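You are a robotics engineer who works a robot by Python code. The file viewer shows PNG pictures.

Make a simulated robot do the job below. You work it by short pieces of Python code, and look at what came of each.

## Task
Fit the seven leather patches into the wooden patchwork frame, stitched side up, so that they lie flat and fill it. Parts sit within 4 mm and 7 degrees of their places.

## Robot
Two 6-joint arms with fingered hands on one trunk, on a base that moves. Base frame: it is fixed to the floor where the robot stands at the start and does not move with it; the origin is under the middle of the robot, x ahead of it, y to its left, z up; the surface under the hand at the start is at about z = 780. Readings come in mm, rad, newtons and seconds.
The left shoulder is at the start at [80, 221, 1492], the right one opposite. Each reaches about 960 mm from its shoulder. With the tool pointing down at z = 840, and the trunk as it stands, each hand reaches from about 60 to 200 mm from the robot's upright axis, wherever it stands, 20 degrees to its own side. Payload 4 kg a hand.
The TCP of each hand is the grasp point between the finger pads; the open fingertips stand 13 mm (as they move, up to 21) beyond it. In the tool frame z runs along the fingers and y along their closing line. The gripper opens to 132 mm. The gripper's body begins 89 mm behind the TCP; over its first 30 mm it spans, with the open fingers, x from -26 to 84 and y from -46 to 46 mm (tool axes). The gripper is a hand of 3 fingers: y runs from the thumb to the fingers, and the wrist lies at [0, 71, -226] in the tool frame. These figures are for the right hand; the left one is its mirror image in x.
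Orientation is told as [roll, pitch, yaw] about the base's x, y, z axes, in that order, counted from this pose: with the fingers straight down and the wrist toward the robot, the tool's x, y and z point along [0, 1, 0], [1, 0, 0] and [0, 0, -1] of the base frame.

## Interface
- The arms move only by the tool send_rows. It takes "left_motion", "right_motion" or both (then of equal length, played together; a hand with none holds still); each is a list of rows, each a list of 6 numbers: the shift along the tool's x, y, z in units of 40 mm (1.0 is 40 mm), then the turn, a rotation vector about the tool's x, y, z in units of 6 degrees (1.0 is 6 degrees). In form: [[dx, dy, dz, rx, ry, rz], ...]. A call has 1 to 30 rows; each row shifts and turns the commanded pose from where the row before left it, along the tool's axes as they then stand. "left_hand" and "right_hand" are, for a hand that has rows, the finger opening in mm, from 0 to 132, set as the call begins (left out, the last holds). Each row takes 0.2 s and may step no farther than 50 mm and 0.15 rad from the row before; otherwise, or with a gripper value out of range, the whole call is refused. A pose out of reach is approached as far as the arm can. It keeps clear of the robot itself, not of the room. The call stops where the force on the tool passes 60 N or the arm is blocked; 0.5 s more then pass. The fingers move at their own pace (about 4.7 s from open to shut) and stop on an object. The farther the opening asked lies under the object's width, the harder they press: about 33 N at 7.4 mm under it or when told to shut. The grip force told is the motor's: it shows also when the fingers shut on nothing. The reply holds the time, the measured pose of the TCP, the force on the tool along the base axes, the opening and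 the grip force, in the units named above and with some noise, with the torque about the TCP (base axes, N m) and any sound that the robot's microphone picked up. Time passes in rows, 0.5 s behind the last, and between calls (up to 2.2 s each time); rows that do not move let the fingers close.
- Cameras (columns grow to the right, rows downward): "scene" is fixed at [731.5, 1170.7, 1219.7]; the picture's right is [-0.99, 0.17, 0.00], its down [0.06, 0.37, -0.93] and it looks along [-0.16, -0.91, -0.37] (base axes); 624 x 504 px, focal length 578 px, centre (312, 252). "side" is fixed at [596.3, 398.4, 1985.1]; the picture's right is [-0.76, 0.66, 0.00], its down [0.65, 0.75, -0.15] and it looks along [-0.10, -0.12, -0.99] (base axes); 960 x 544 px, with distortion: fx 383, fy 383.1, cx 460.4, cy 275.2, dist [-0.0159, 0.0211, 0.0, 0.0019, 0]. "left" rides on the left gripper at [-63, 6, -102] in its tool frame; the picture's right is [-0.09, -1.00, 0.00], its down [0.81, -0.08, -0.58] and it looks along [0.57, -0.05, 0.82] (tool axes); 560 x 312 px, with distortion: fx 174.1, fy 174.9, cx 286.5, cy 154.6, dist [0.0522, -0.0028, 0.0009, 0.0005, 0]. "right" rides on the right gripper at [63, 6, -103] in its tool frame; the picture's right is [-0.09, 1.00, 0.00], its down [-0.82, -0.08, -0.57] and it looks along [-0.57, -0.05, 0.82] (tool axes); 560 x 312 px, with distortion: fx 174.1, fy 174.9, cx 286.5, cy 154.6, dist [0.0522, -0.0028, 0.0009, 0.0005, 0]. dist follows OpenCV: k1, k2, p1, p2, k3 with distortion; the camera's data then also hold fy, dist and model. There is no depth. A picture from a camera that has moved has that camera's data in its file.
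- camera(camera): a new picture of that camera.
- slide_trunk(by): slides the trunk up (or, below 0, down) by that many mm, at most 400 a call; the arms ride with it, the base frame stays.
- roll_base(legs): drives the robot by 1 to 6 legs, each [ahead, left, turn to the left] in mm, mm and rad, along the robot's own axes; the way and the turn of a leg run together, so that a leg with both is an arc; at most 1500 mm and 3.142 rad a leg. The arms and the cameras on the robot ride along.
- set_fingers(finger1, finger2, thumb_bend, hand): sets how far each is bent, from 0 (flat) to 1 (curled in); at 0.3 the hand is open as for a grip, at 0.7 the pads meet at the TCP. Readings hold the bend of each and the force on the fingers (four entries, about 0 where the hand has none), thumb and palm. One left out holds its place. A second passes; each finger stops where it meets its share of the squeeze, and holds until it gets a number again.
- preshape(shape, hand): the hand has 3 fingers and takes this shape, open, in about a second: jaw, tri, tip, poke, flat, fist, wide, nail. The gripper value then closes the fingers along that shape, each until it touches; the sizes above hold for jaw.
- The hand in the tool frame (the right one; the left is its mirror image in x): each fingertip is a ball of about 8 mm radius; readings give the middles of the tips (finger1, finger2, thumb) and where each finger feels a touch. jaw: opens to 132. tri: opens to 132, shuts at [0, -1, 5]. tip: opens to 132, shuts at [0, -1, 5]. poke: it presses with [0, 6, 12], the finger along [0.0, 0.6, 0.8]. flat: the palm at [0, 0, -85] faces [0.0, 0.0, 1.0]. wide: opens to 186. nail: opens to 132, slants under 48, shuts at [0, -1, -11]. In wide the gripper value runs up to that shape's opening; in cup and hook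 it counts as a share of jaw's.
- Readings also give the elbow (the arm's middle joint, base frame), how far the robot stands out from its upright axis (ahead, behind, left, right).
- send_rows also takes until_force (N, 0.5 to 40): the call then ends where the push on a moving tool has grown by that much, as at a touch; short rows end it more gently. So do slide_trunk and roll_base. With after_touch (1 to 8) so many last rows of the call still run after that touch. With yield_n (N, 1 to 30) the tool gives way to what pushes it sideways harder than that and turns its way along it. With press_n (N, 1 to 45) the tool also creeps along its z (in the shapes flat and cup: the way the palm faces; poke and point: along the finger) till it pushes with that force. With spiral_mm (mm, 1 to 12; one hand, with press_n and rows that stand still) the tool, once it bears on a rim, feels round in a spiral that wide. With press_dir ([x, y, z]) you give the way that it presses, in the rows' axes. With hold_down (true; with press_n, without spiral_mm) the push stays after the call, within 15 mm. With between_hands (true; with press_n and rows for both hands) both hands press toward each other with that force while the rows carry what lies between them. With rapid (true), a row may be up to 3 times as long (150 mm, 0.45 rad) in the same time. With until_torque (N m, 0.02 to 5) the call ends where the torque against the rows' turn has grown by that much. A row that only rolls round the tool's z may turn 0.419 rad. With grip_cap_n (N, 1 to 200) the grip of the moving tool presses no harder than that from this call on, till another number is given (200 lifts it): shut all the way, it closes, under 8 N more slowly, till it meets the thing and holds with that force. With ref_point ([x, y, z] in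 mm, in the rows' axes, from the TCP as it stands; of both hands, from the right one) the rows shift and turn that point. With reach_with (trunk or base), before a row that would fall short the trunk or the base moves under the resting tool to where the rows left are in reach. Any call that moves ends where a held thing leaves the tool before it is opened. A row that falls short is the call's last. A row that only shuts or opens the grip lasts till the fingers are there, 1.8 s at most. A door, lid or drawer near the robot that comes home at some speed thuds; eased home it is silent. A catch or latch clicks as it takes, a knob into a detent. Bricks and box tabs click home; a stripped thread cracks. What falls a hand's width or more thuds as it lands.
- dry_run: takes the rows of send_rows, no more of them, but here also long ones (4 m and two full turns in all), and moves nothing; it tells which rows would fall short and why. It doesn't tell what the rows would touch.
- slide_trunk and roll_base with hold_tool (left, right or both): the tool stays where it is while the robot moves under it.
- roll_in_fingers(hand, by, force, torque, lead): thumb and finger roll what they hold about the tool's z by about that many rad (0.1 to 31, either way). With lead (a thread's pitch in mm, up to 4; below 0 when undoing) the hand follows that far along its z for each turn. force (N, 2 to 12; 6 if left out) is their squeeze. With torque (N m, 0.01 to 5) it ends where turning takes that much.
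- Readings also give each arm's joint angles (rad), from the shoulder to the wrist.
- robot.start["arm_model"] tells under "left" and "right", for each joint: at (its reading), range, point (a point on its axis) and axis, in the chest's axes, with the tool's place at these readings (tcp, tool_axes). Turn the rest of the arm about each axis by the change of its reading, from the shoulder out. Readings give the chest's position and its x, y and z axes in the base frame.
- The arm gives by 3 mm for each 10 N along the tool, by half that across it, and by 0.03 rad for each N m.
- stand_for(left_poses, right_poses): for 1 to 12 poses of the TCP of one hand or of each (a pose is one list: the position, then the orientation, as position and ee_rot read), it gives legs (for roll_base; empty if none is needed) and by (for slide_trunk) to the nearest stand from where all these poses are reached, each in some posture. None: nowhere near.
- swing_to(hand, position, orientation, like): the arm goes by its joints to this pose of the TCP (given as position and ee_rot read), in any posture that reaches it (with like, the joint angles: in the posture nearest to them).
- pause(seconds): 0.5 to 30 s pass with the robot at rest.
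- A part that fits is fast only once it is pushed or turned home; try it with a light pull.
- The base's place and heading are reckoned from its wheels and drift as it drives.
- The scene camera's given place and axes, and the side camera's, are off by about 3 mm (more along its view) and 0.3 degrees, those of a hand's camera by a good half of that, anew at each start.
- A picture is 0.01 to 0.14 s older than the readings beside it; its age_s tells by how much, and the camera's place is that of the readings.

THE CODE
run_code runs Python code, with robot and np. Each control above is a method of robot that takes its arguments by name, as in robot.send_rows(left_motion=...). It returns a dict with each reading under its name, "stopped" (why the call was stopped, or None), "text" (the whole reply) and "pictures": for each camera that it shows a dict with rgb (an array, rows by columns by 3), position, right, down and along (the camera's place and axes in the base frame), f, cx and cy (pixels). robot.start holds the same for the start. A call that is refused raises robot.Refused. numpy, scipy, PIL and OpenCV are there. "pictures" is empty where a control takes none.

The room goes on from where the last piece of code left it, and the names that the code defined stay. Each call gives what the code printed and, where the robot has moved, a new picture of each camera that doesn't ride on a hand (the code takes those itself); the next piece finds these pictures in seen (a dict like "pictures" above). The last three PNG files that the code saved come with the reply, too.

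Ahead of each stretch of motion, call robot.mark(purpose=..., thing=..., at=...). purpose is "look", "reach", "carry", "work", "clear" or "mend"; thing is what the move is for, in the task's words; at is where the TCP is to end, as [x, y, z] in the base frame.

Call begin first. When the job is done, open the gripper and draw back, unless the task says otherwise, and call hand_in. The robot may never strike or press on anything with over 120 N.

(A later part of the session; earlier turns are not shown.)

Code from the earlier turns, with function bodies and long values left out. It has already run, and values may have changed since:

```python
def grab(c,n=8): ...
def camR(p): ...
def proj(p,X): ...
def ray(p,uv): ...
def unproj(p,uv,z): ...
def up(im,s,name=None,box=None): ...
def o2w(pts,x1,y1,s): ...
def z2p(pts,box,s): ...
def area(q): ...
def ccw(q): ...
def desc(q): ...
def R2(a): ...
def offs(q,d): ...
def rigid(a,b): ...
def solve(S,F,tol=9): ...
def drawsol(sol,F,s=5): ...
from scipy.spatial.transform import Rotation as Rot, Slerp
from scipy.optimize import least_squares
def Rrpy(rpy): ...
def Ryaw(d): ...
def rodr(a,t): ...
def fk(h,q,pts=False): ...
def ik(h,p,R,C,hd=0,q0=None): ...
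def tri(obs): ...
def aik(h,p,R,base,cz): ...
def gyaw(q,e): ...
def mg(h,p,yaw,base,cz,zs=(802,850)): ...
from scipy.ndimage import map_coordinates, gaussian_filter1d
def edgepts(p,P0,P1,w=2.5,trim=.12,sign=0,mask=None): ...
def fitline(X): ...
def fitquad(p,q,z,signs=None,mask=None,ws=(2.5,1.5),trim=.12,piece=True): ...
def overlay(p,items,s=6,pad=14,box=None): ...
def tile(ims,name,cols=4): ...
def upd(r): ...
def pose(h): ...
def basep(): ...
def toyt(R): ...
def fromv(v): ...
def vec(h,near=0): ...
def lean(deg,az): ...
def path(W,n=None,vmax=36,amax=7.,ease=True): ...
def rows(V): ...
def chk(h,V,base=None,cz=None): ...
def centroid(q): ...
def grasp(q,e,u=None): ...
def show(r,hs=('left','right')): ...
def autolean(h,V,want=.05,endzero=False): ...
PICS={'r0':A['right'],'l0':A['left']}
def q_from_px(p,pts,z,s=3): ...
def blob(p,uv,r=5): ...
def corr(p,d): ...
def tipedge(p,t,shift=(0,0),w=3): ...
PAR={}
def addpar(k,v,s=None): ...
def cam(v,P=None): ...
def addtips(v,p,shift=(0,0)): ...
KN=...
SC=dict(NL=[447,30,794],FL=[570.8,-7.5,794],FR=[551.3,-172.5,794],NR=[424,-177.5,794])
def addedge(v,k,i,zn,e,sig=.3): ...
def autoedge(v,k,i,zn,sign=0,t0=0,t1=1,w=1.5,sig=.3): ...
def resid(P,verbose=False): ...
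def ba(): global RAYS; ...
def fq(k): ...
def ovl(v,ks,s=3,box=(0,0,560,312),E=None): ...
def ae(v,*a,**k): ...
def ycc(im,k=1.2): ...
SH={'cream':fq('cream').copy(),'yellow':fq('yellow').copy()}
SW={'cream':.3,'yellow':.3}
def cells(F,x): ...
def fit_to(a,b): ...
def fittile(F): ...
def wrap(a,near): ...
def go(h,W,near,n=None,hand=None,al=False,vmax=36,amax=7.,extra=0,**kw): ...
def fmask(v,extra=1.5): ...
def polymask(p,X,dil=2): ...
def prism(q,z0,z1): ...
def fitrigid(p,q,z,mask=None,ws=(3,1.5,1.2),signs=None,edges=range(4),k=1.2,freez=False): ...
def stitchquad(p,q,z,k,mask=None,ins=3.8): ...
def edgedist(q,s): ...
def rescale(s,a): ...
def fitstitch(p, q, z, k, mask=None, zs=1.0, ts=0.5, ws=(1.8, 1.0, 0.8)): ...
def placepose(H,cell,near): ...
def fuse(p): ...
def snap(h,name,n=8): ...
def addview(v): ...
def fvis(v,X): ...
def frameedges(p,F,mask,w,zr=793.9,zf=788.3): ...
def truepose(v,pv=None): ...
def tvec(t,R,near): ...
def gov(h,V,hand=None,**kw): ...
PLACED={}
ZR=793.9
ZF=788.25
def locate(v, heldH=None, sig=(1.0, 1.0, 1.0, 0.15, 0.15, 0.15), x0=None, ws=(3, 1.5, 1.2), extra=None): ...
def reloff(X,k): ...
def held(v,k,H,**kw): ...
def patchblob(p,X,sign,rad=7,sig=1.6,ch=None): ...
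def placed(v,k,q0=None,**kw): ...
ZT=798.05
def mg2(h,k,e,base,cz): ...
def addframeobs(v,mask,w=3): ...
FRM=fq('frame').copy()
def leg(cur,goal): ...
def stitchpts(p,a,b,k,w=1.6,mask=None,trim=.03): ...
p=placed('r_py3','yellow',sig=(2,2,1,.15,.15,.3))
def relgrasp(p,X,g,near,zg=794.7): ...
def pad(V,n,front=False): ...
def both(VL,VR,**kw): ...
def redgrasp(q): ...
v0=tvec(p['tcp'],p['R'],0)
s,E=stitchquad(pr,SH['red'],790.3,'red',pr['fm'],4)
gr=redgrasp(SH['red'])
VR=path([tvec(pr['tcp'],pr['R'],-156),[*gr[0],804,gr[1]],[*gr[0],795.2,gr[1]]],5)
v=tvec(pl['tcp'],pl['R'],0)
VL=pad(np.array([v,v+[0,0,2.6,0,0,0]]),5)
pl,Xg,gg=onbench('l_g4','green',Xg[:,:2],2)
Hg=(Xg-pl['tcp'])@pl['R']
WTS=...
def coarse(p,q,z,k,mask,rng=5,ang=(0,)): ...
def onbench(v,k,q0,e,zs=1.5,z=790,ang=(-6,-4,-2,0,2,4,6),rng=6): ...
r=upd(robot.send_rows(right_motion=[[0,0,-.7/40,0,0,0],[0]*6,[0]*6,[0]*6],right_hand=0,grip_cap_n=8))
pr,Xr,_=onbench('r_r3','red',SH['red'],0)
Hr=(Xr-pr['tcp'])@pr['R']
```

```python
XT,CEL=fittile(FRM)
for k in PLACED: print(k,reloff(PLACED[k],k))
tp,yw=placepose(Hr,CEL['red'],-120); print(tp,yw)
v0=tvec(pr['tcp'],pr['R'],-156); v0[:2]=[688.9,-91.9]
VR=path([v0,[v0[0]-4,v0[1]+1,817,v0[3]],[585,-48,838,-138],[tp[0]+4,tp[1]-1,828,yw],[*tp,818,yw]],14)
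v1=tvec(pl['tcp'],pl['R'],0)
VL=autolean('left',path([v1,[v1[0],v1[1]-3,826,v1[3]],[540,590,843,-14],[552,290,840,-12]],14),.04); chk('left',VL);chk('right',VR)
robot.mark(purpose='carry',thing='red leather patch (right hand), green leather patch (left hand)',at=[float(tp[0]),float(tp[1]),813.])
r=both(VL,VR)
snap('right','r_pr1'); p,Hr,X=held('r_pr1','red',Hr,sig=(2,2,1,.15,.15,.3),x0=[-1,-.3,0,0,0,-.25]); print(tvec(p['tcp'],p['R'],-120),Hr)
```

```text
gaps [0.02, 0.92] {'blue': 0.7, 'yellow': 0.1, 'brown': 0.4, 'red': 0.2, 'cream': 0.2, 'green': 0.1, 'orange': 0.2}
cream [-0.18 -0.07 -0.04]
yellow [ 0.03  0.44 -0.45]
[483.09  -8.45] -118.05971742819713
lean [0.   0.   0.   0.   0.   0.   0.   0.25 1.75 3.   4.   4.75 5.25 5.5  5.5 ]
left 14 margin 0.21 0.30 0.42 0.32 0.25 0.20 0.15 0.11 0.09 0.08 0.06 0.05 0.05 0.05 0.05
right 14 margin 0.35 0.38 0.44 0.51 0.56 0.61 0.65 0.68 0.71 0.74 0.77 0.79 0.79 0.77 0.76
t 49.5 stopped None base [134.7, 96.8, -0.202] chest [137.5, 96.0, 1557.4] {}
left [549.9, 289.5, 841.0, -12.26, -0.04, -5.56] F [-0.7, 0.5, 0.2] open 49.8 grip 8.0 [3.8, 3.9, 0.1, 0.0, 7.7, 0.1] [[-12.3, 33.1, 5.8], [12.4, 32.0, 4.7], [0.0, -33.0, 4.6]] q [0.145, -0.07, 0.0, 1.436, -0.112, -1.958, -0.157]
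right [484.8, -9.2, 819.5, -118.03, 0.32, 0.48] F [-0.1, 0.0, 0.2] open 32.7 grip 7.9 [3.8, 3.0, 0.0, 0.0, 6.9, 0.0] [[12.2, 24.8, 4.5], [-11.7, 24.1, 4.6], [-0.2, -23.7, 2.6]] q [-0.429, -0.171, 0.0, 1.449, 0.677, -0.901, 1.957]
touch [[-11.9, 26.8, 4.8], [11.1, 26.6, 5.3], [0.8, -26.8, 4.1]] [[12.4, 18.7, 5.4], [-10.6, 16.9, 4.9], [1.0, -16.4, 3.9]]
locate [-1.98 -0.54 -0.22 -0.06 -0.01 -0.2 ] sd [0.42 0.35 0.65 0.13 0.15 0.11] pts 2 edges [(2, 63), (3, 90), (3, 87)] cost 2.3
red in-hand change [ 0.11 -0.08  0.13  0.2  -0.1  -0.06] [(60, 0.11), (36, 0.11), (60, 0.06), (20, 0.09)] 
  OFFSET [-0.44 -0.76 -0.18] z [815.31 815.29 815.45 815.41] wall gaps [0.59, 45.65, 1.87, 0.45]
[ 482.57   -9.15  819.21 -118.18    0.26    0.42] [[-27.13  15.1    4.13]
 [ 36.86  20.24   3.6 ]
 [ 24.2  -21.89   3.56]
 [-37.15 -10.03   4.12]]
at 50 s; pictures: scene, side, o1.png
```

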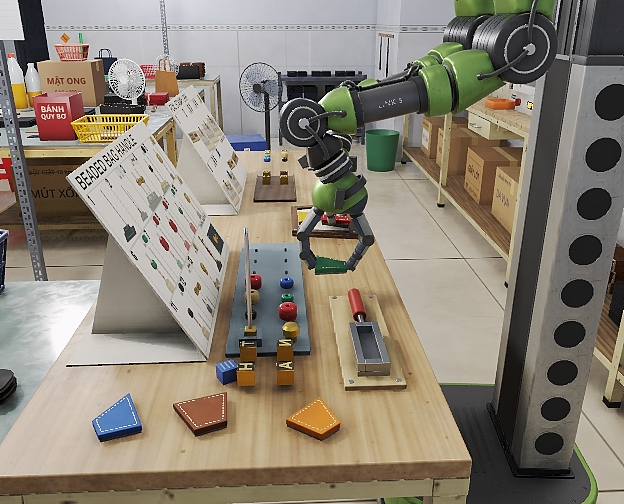

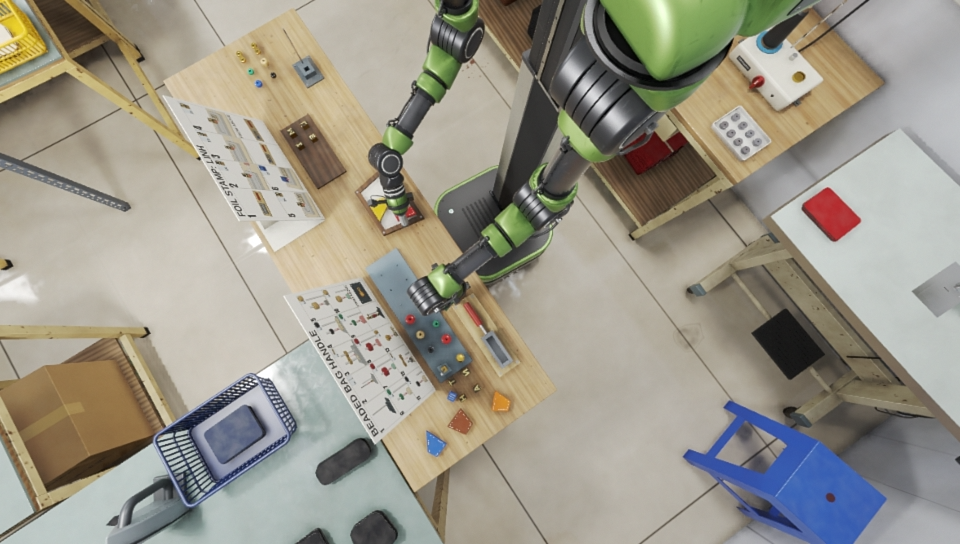

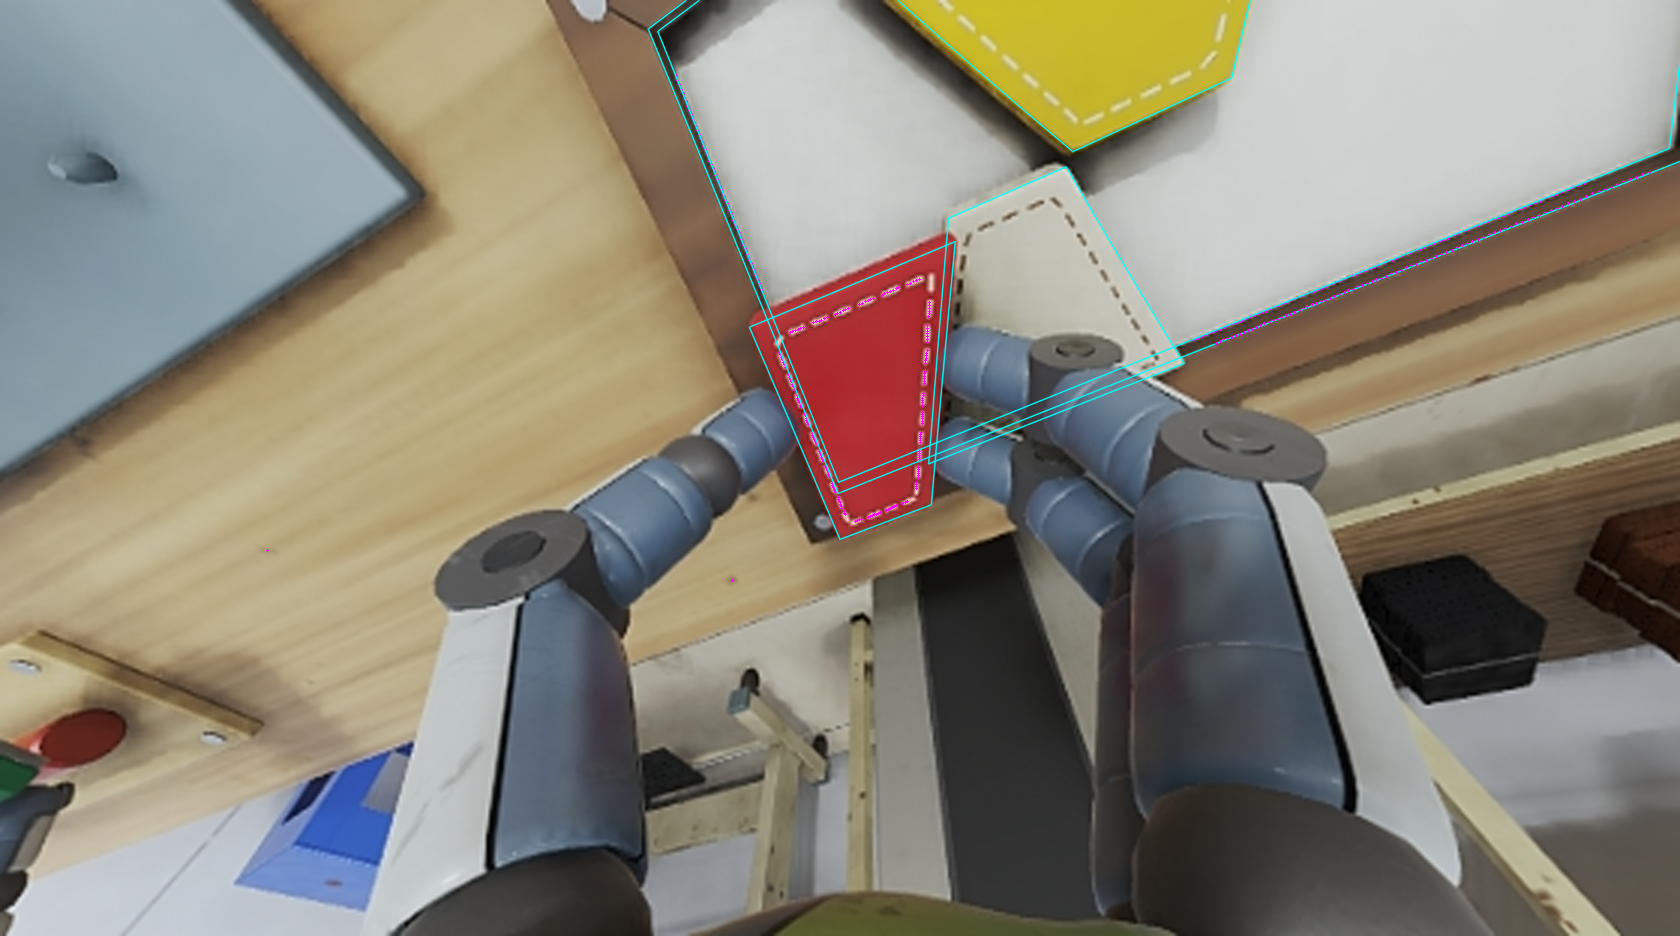

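```python
def locate(v,heldH=None,sig=(2,2,1.,.15,.15,.3),x0=(-1,-.3,0,0,0,-.25),ws=(3,1.5,1.2),extra=None,usepl=True):
    pp=PICS[v]; pm=corr(pp,PAR['m_'+pp['h']]); pm['ycc']=ycc(pp['rgb'].astype(float),.5); fm=fmask(v)
    if heldH is not None:
        Xp=heldH@pp['R'].T+pp['tcp']; fm=fm|polymask(pm,np.r_[Xp,Xp+pp['R'][:,2]*10],3)
    def cp(x):
        D=Rot.from_rotvec(np.radians(x[3:])).as_matrix(); q=dict(pm); q['position']=pp['tcp']+x[:3]+D@(pm['position']-pp['tcp']); q['right'],q['down'],q['along']=camR(pm)@D.T; q['tcp']=pp['tcp']+x[:3]; q['R']=D@pp['R']; return q
    x=np.array(x0,float); xp=x.copy()
    for it,w in enumerate(ws):
        p=cp(x); m=fm.copy()
        for k,q in PLACED.items(): m|=polymask(p,prism(q,ZF,ZT),3)
        if extra is not None: m|=polymask(p,prism(extra,ZF,ZT+2),4)
        def vis(X):
            c=(X-p['position'])@camR(p).T
            if c[2]<20 or np.hypot(c[0],c[1])>2*c[2]: return False
            u=proj(p,X).round().astype(int); return 9<u[0]<551 and 9<u[1]<303 and not fm[u[1]-1:u[1]+2,u[0]-1:u[0]+2].any()
        pts=[]
        for X,sg,thr,s_ in [(np.r_[PAR['s'+s],PAR['z_screw']],1,10,.25) for s in SC]+[(np.r_[PAR['k%d'%i],PAR['z_table']],-1,2,.6) for i in range(len(KN))]:
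            if vis(X):
                uv,sc=patchblob(p,X,sg,w+2,2.4 if sg>0 else 2.2,2 if sg>0 else None)
                if uv is not None and sc>thr and np.linalg.norm(unproj(p,uv,X[2])-X)<w+1: pts.append((X,uv,s_))
        ed=[]
        for i,zn,e in frameedges(p,FRM,m,w,ZR,ZF):
            z=ZR if zn=='z_rim' else ZF
            if len(e)>8: ed.append((str(i),np.r_[FRM[i],z],np.r_[FRM[(i+1)%4],z],e,ray(p,e)@camR(p).T))
        if it>0 and usepl:
            for k,q in PLACED.items():
                s=np.c_[offs(q,-4),np.full(4,ZT+.3)]
                for i in range(4):
                    e=stitchpts(p,s[i],s[(i+1)%4],k,w,fm)
                    if len(e)>12: ed.append((k[0]+str(i),s[i],s[(i+1)%4],e,ray(p,e)@camR(p).T))
        def f(x,sp=False):
            q=cp(x); M=camR(q); r=[(x-xp)/sig]+[(proj(q,X)-uv)/s_ for X,uv,s_ in pts]; o=[]
            for i,a,b,e,d in ed:
                n=np.cross(a-q['position'],b-q['position']); rr=d@M@n/np.linalg.norm(n)*q['f']; r.append(np.arcsinh(rr/(.3*w))*.3*w/.25*np.sqrt(2/max(len(e),30))); o.append('%s:%.1f'%(i,np.median(rr)))
            return o if sp else np.concatenate(r)
        s=least_squares(f,x,loss='soft_l1',f_scale=1.5); x=s.x
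    p=cp(x); p['E']=[e[3] for e in ed]+[u[None] for X,u,s_ in pts]; p['fm']=fmask(v); p['hm']=fm; p['x']=x
    print('locate',x,'sd',np.sqrt(np.diag(np.linalg.inv(s.jac.T@s.jac))),'pts',len(pts),' '.join(f(x,True)),'cost',round(s.cost,1)); return p
def pgap(a,b):
    # signed gap between two convex quads
    def one(a,b):
        e=np.roll(a,-1,0)-a; n=np.c_[e[:,1],-e[:,0]]/np.linalg.norm(e,axis=1)[:,None]; return max(((b-a[i])@n[i]).min() for i in range(4))
    return max(one(a,b),one(b,a))
def gaps(q,k):
    o={j:round(float(pgap(q,b)),2) for j,b in PLACED.items() if j!=k and pgap(q,b)<6}
    d=np.array([edgedist(FRM,np.tile(c,(4,1))) for c in q]).min(0)
    o.update({n:round(float(d[i]),2) for i,n in enumerate(('wallR','wallFar','wallL','wallNear')) if d[i]<6}); return o
p,Hr,X=held('r_pr1','red',Hr); print(gaps(X[:,:2],'red'),gaps(fit_to(SH['red'],CEL['red']),'red'))
tp,yw=placepose(Hr,CEL['red']+[.2,0],-120); v0=tvec(p['tcp'],p['R'],-120); assert np.linalg.norm(tp-v0[:2])<3
r=gov('right',path([v0,[*tp,813.2,yw]],3))
snap('right','r_pr2'); p,Hr,X=held('r_pr2','red',Hr); print(tvec(p['tcp'],p['R'],-120),gaps(X[:,:2],'red'))
```

```text
locate [-1.79 -0.66 -0.02 -0.1   0.03 -0.17] sd [0.15 0.1  0.2  0.09 0.13 0.08] pts 2 2:-0.0 3:0.2 3:-0.3 c0:-0.5 c3:-0.1 y2:-0.2 y3:-0.1 cost 4.1
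red in-hand change [ 0.   -0.01  0.01  0.18 -0.09  0.01] [(60, 0.11), (36, 0.1), (60, 0.06), (20, 0.09)] 
  OFFSET [-0.25 -0.88 -0.14] z [815.53 815.51 815.66 815.62] wall gaps [0.8, 45.69, 1.92, 0.64]
{'cream': 0.99, 'wallL': 1.73, 'wallNear': 0.64} {'cream': 1.89, 'wallL': 0.9, 'wallNear': 0.72}
t 50.5 stopped None base [134.7, 96.8, -0.202] chest [137.4, 96.0, 1557.4] {}
right [483.3, -7.2, 813.9, -117.8, -0.26, -0.38] F [-0.6, 0.9, 0.6] open 33.0 grip 8.3 [3.9, 3.5, 0.1, 0.0, 7.0, 0.0] [[12.2, 24.8, 4.5], [-11.7, 24.1, 4.6], [-0.2, -23.7, 2.6]] q [-0.449, -0.168, 0.0, 1.428, 0.67, -0.867, 1.958]
   aim [483.17, -8.37, 813.2, -118.01, 0.0, 0.0] touch [[12.1, 18.0, 4.6], [-12.1, 17.8, 6.7], [1.3, -17.9, 4.0]]
locate [-0.92 -0.06 -0.48 -0.13  0.05 -0.26] sd [0.13 0.08 0.18 0.09 0.13 0.07] pts 3 2:-0.0 3:0.2 3:-0.4 c0:-0.5 c1:0.1 c3:-0.1 y2:-0.2 y3:0.0 cost 5.2
red in-hand change [-0.08  0.03 -0.13 -0.05 -0.77 -0.04] [(58, 0.1), (35, 0.06), (59, 0.08), (20, 0.07)] 
  OFFSET [ 0.03  1.18 -0.17] z [809.22 809.98 810.06 809.24] wall gaps [0.83, 43.65, -0.13, -0.34]
[ 483.06   -7.18  813.63 -118.14   -0.43   -0.28] {'cream': 2.86, 'wallL': -0.34, 'wallNear': 0.69}
at 50 s; pictures: scene, side, o1.png
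```

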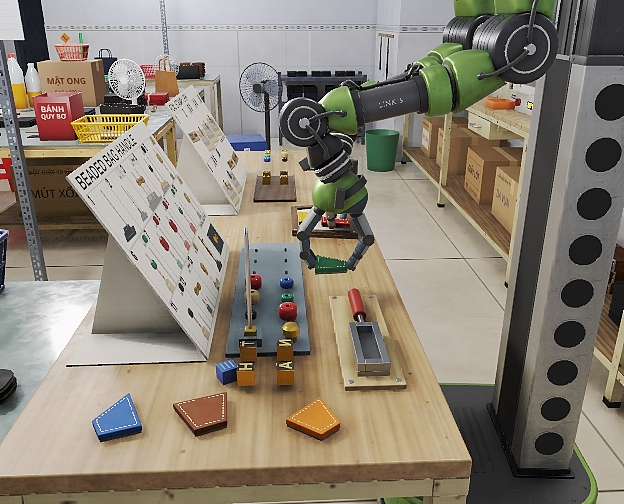

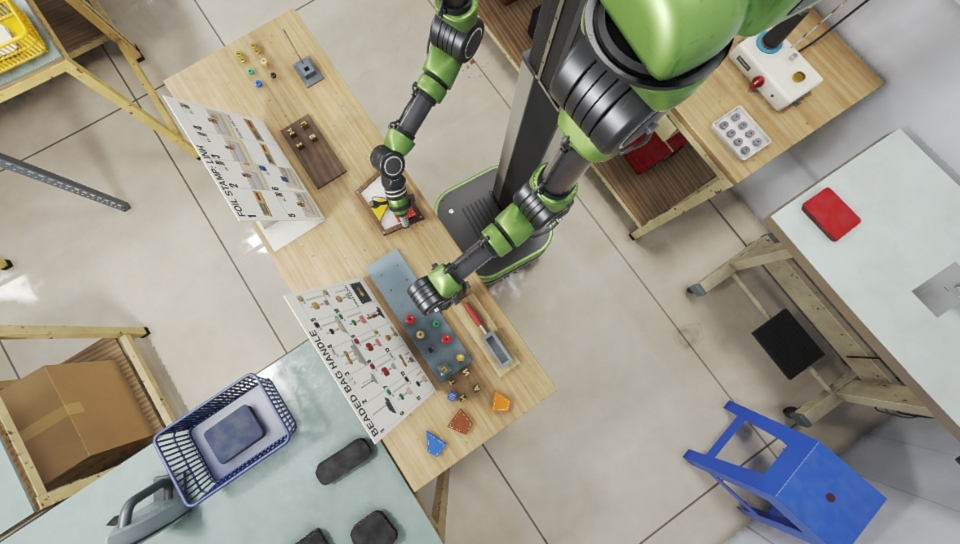

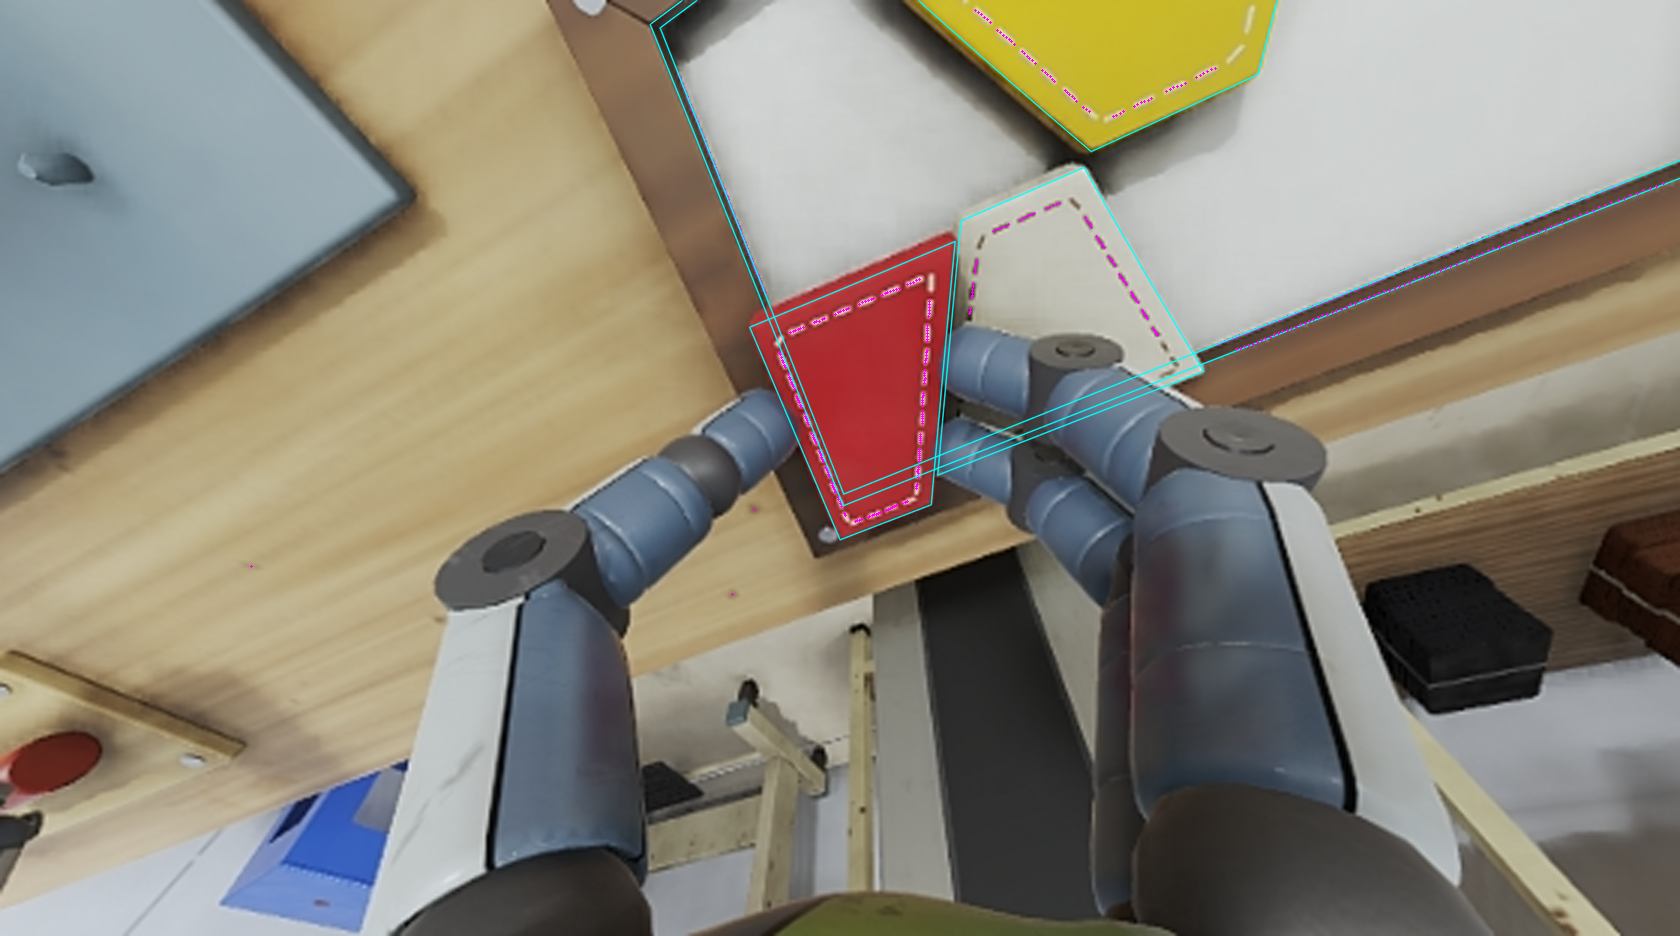

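```python
def nudge(h,p,d,dyaw=0,n=1):
    y,_=toyt(p['R']); v=tvec(p['tcp'],p['R'],y); return gov(h,np.linspace(v,v+[*d,dyaw,0,0],n+1))
r=nudge('right',pR:=p,[.05,-1.15,-.6])
snap('right','r_pr3'); p,Hr,X=held('r_pr3','red',Hr); print(tvec(p['tcp'],p['R'],-120),gaps(X[:,:2],'red'))
```

```text
t 51.0 stopped None base [134.7, 96.8, -0.202] chest [137.3, 96.0, 1557.4] {}
right [485.4, -7.5, 812.7, -117.91, -0.27, -0.38] F [-0.1, 0.3, 1.6] open 33.0 grip 8.1 [4.0, 4.3, 0.0, 0.0, 7.1, 0.1] [[12.2, 24.8, 4.5], [-11.7, 24.1, 4.6], [-0.2, -23.7, 2.6]] q [-0.445, -0.166, 0.0, 1.424, 0.67, -0.869, 1.955]
   aim [483.11, -8.33, 813.03, -118.14, -0.43, -0.28] touch [[12.3, 19.6, 5.6], [-12.0, 19.1, 7.1], [1.6, -16.9, 3.8]]
locate [-1.66 -0.31  0.59 -0.08  0.04 -0.19] sd [0.12 0.08 0.18 0.09 0.13 0.07] pts 3 2:-0.0 3:0.2 3:-0.4 c0:-0.3 c1:-0.0 c3:0.0 y2:-0.0 y3:0.0 cost 4.1
red in-hand change [ 0.03 -0.    0.08 -0.04 -0.76 -0.  ] [(58, 0.08), (35, 0.08), (62, 0.08), (20, 0.08)] 
  OFFSET [ 0.48  0.96 -0.22] z [808.95 809.69 809.78 808.97] wall gaps [1.3, 43.76, -0.02, -0.29]
[ 483.48   -7.4   813.31 -118.19   -0.43   -0.26] {'cream': 2.88, 'wallL': -0.29, 'wallNear': 1.18}
at 51 s; pictures: scene, side, o1.png
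```

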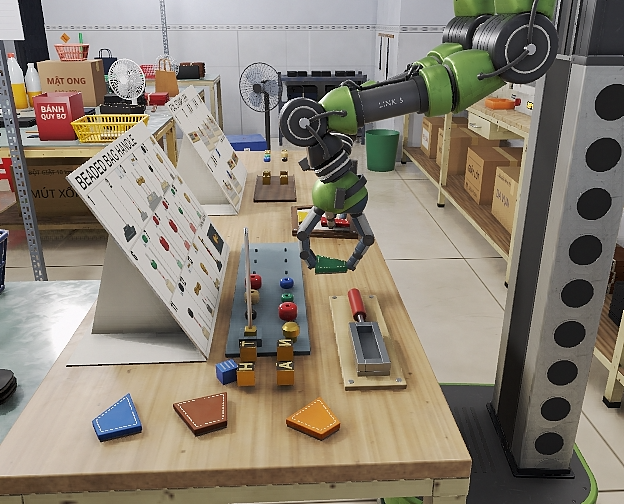

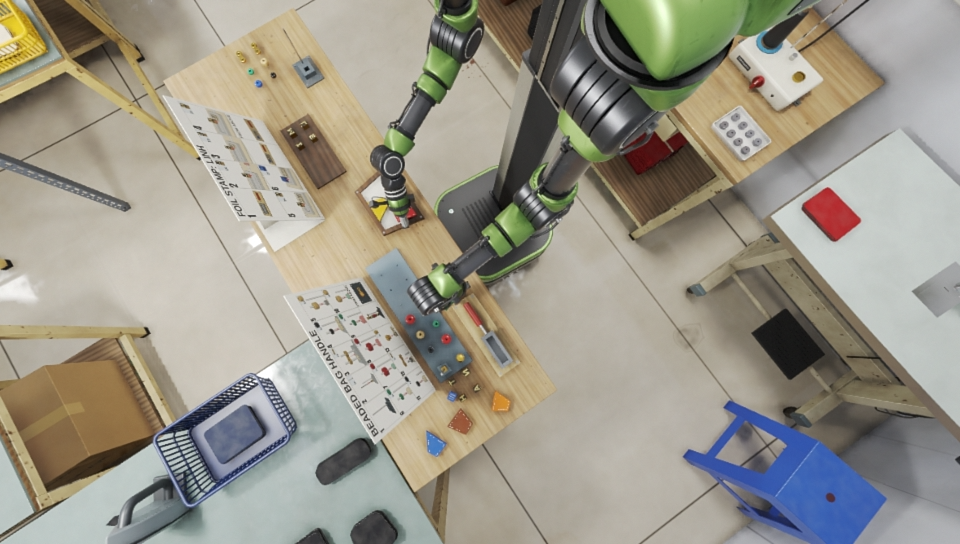

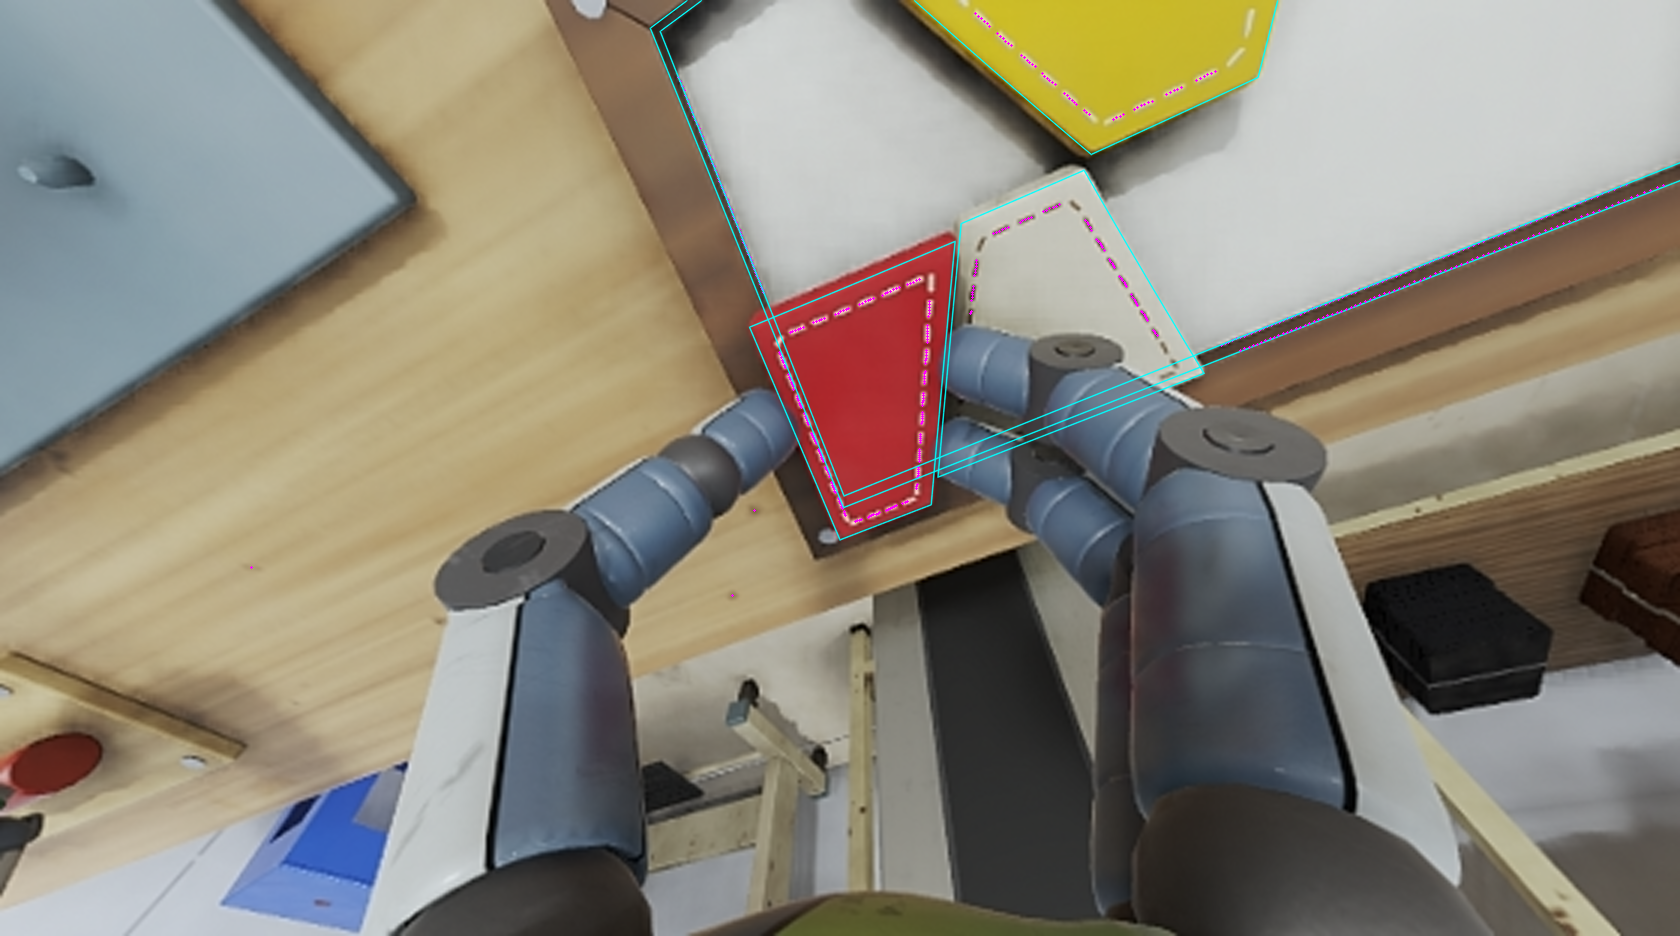

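```python
r=nudge('right',p,[-.15,-.55,1.0])
snap('right','r_pr4'); p,Hr,X=held('r_pr4','red',Hr); print(tvec(p['tcp'],p['R'],-120),gaps(X[:,:2],'red'))
```

```text
t 51.5 stopped None base [134.7, 96.8, -0.202] chest [137.5, 95.9, 1557.3] {}
right [485.0, -8.3, 815.5, -117.91, -0.27, -0.38] F [-0.2, 0.1, 0.2] open 32.9 grip 7.8 [3.9, 3.2, 0.0, 0.1, 7.0, 0.1] [[12.2, 24.8, 4.5], [-11.7, 24.1, 4.6], [-0.2, -23.7, 2.6]] q [-0.442, -0.169, 0.0, 1.433, 0.67, -0.873, 1.955]
   aim [483.33, -7.95, 814.31, -118.19, -0.43, -0.26] touch [[12.2, 19.0, 4.4], [-10.5, 15.9, 5.4], [1.0, -17.6, 4.0]]
locate [-1.34 -0.58 -0.95 -0.13  0.05 -0.19] sd [0.13 0.08 0.18 0.09 0.13 0.07] pts 3 2:0.0 3:0.2 3:-0.3 c0:-0.3 c1:0.1 c3:-0.0 y2:-0.2 y3:0.0 cost 4.7
red in-hand change [-0.   -0.    0.03 -0.04 -0.95 -0.  ] [(58, 0.09), (37, 0.08), (61, 0.09), (20, 0.11)] 
  OFFSET [ 0.59 -0.08 -0.2 ] z [809.94 810.86 810.97 809.97] wall gaps [1.53, 44.72, 0.94, 0.69]
[ 483.58   -8.44  814.41 -118.17   -0.42   -0.3 ] {'cream': 2.07, 'wallL': 0.69, 'wallNear': 1.4}
at 51 s; pictures: scene, side, o1.png
```

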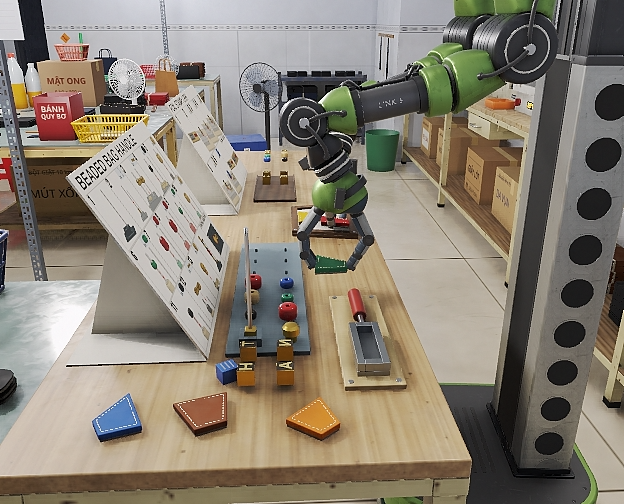

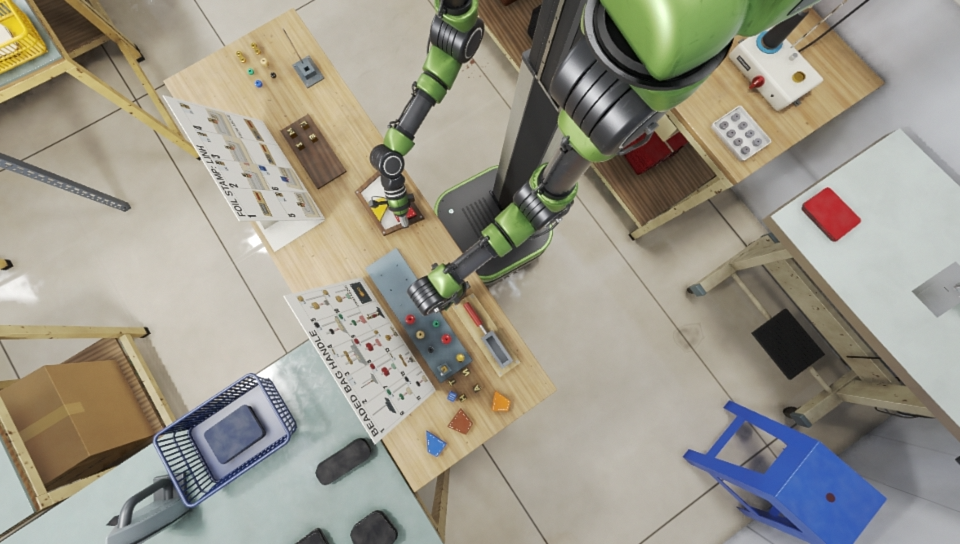

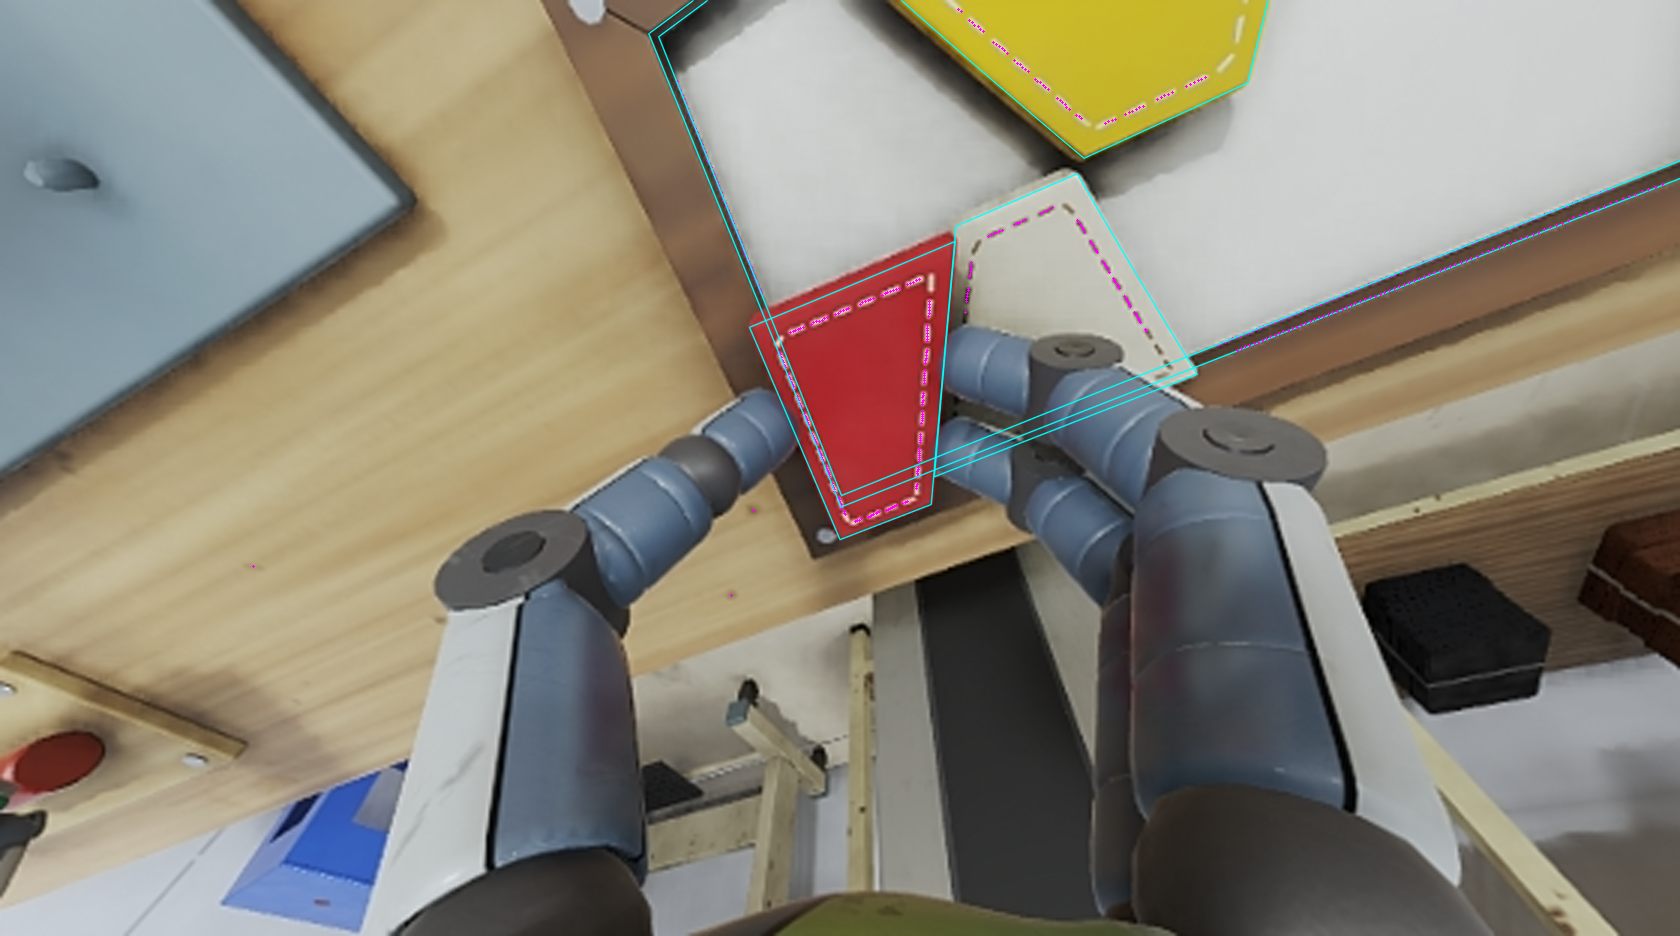

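```python
def placed(v,k,q0=None,**kw):
    q0=CEL[k] if q0 is None else q0; PLACED.pop(k,None); p=locate(v,None,extra=q0,**kw)
    q1=coarse(p,fit_to(SH[k],q0),ZT+.3,k,p['fm'],5,(-4,-2,0,2,4))
    X,E,x,info=fitstitch(p,q1,ZT,k,p['fm'],zs=3,ts=4,ws=(1.8,1.5,1.,.8)); print(k,'free fit: z',X[:,2],'off',reloff(X,k),info)
    X2,E2,x,info=fitstitch(p,q1,ZT,k,p['fm'],zs=.01,ts=.01); print(k,'flat fit: OFFSET',reloff(X2,k),info,gaps(X2[:,:2],k)); PLACED[k]=X2[:,:2]
    a=overlay(p,[(X2,0,E2),(FRM,ZR,None)]+[(q,ZT,None) for q in PLACED.values()],2.5,box=(100,0,460,260)); tile([a,up(p['rgb'],2.5,None,(100,0,460,260))],'o1.png'); return p
robot.mark(purpose='clear',thing='red leather patch',at=[483.6,-8.4,814.4])
r=upd(robot.send_rows(right_motion=[[0]*6],right_hand=44)); show(r,('right',)); print([l for l in r['text'].split('\n') if not l.startswith(('left','right','time_s','trunk t','robot x','stands','chest'))])
snap('right','r_pr5'); p=placed('r_pr5','red')
```

```text
t 52.7 stopped None base [134.7, 96.8, -0.202] chest [137.4, 95.9, 1557.4] {}
right [484.9, -8.2, 815.6, -117.91, -0.27, -0.38] F [0.5, 0.1, 0.0] open 43.4 grip 0.1 [0.0, 0.0, 0.0, 0.0, 0.1, 0.1] [[12.2, 30.1, 4.7], [-12.3, 30.4, 5.1], [0.2, -31.6, 4.2]] q [-0.442, -0.169, 0.0, 1.433, 0.67, -0.873, 1.957]
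[]
locate [-1.33 -0.66 -0.68 -0.04  0.07 -0.24] sd [0.11 0.07 0.16 0.08 0.13 0.07] pts 5 2:0.0 3:0.2 3:-0.4 c0:-0.3 c1:0.0 c3:-0.0 y2:-0.2 y3:-0.0 cost 7.5
red free fit: z [797.81 797.88 798.27 798.04] off [ 1.2  -0.48 -0.09] [(57, 0.1), (34, 0.08), (56, 0.06), (19, 0.09)]
red flat fit: OFFSET [ 1.21 -0.47 -0.05] [(59, 0.1), (34, 0.09), (56, 0.06), (19, 0.1)] {'cream': 2.17, 'wallL': 0.96, 'wallNear': 2.0}
at 53 s; pictures: scene, side, o1.png
```

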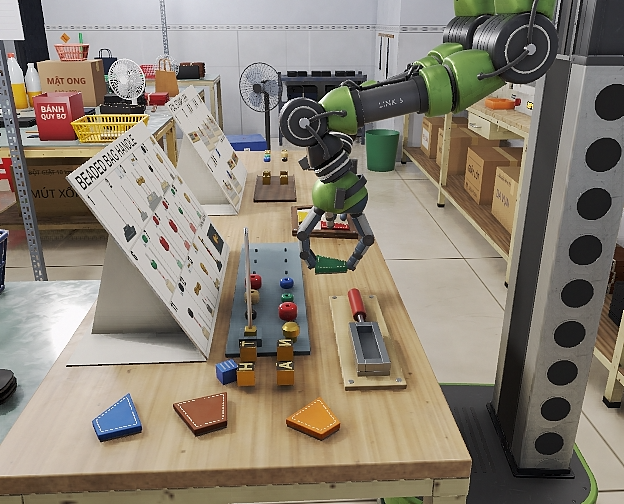

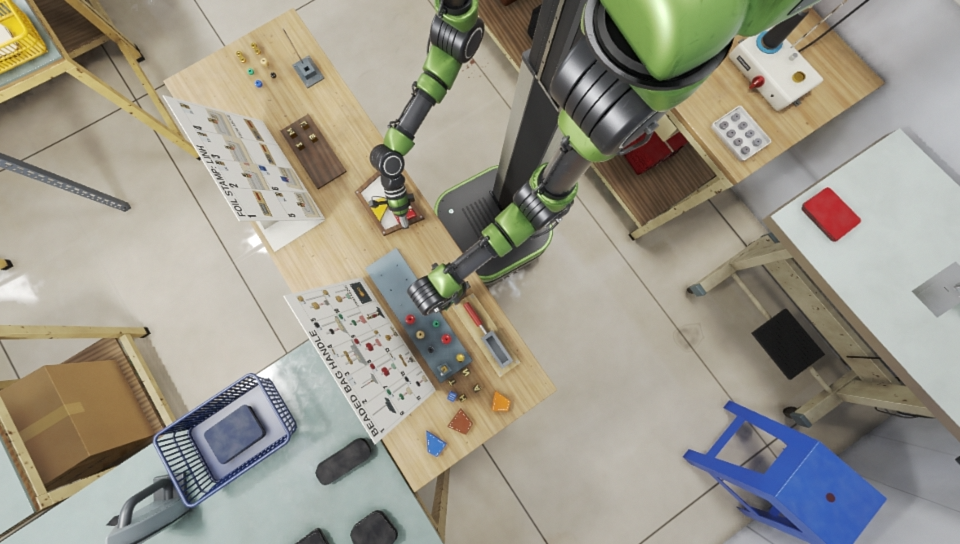

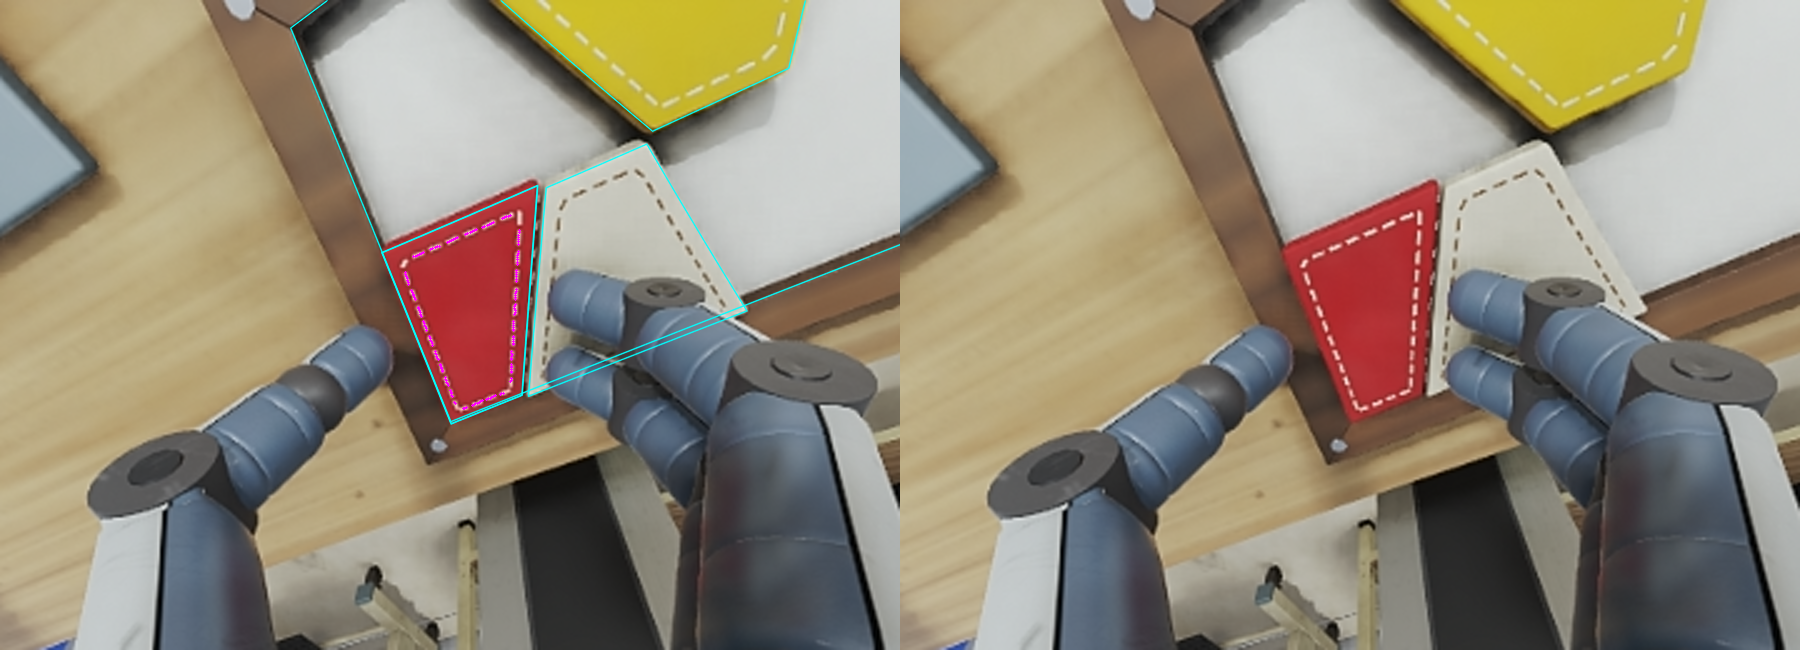

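```python
TG={'green':CEL['green']+[0,.4]}
tp,yw=placepose(Hg,TG['green'],0); print(tp,yw)
v0=tvec(p['tcp'],p['R'],-120)
VR=autolean('right',path([v0,[v0[0],v0[1]-8,842,v0[3]],[440,-230,935,-128],[360,-450,985,-145]],16,vmax=40),.04); chk('right',VR)
v1=vec('left',0)
VL=path([v1,[525,110,840,-11,*lean(3,-30)],[tp[0]+3,tp[1]+8,832,yw],[tp[0]+1,tp[1],818,yw]],15); chk('left',VL)
robot.mark(purpose='carry',thing='green leather patch',at=[float(tp[0]),float(tp[1]),813.])
r=both(pad(VL,19,True),pad(VR,19))
snap('left','l_pg1'); p,Hg,X=held('l_pg1','green',Hg); print(tvec(p['tcp'],p['R'],0),gaps(X[:,:2],'green'),gaps(fit_to(SH['green'],TG['green']),'green'),Hg)
```

```text
[468.1 -98.2] -10.966104574455102
right 16 margin 0.74 0.77 0.84 0.87 0.80 0.74 0.65 0.56 0.48 0.39 0.32 0.25 0.20 0.16 0.13 0.12 0.12
left 15 margin 0.05 0.04 0.03 0.03 0.02 0.03 0.04 0.06 0.08 0.11 0.14 0.18 0.23 0.29 0.31 0.24
t 57.9 stopped None base [134.7, 96.8, -0.202] chest [136.0, 91.7, 1557.2] {}
left [470.8, -98.2, 819.7, -10.94, -0.06, 0.3] F [-0.7, -0.3, 0.3] open 49.8 grip 8.1 [3.8, 3.9, 0.1, 0.0, 7.7, 0.0] [[-12.3, 33.1, 5.8], [12.4, 32.0, 4.7], [0.0, -33.0, 4.6]] q [-0.756, 0.503, 0.0, 0.555, 0.468, -1.599, 0.648]
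right [363.8, -450.6, 983.2, -144.56, -0.03, -0.16] F [-0.2, 0.3, 0.8] open 43.4 grip 0.1 [0.0, 0.0, 0.0, 0.0, 0.1, 0.0] [[12.2, 30.1, 4.7], [-12.3, 30.4, 5.1], [0.2, -31.6, 4.2]] q [0.998, -0.01, 0.0, 1.777, 0.717, -1.878, 1.504]
touch [[-11.8, 27.6, 5.7], [11.9, 26.9, 5.5], [1.0, -27.4, 4.1]] None
locate [ 0.22  0.43 -1.09 -0.1  -0.36 -0.16] sd [0.13 0.12 0.17 0.08 0.16 0.06] pts 5 0:0.3 1:-0.3 1:0.1 2:0.1 2:-0.1 3:-0.0 c1:0.4 c2:-0.0 r0:-0.3 r1:0.1 r2:0.3 r3:-0.3 cost 15.9
green in-hand change [-0.14  0.13 -0.21  0.4   0.05 -0.06] [(21, 0.16), (45, 0.08), (52, 0.12), (48, 0.13)] 
  OFFSET [ 1.61  0.99 -0.21] z [813.55 813.35 813.12 813.56] wall gaps [2.47, 2.44, 31.99, 52.75]
[469.84 -97.73 818.7  -11.11  -0.13  -0.06] {'cream': 0.85, 'yellow': 0.28, 'wallNear': 2.44} {'cream': 1.26, 'yellow': 1.86, 'wallNear': 0.89} [[ 13.53 -27.8    5.08]
 [-15.68 -25.61   5.34]
 [-32.56  26.49   5.68]
 [ 33.18  26.59   5.12]]
at 58 s; pictures: scene, side, o1.png
```

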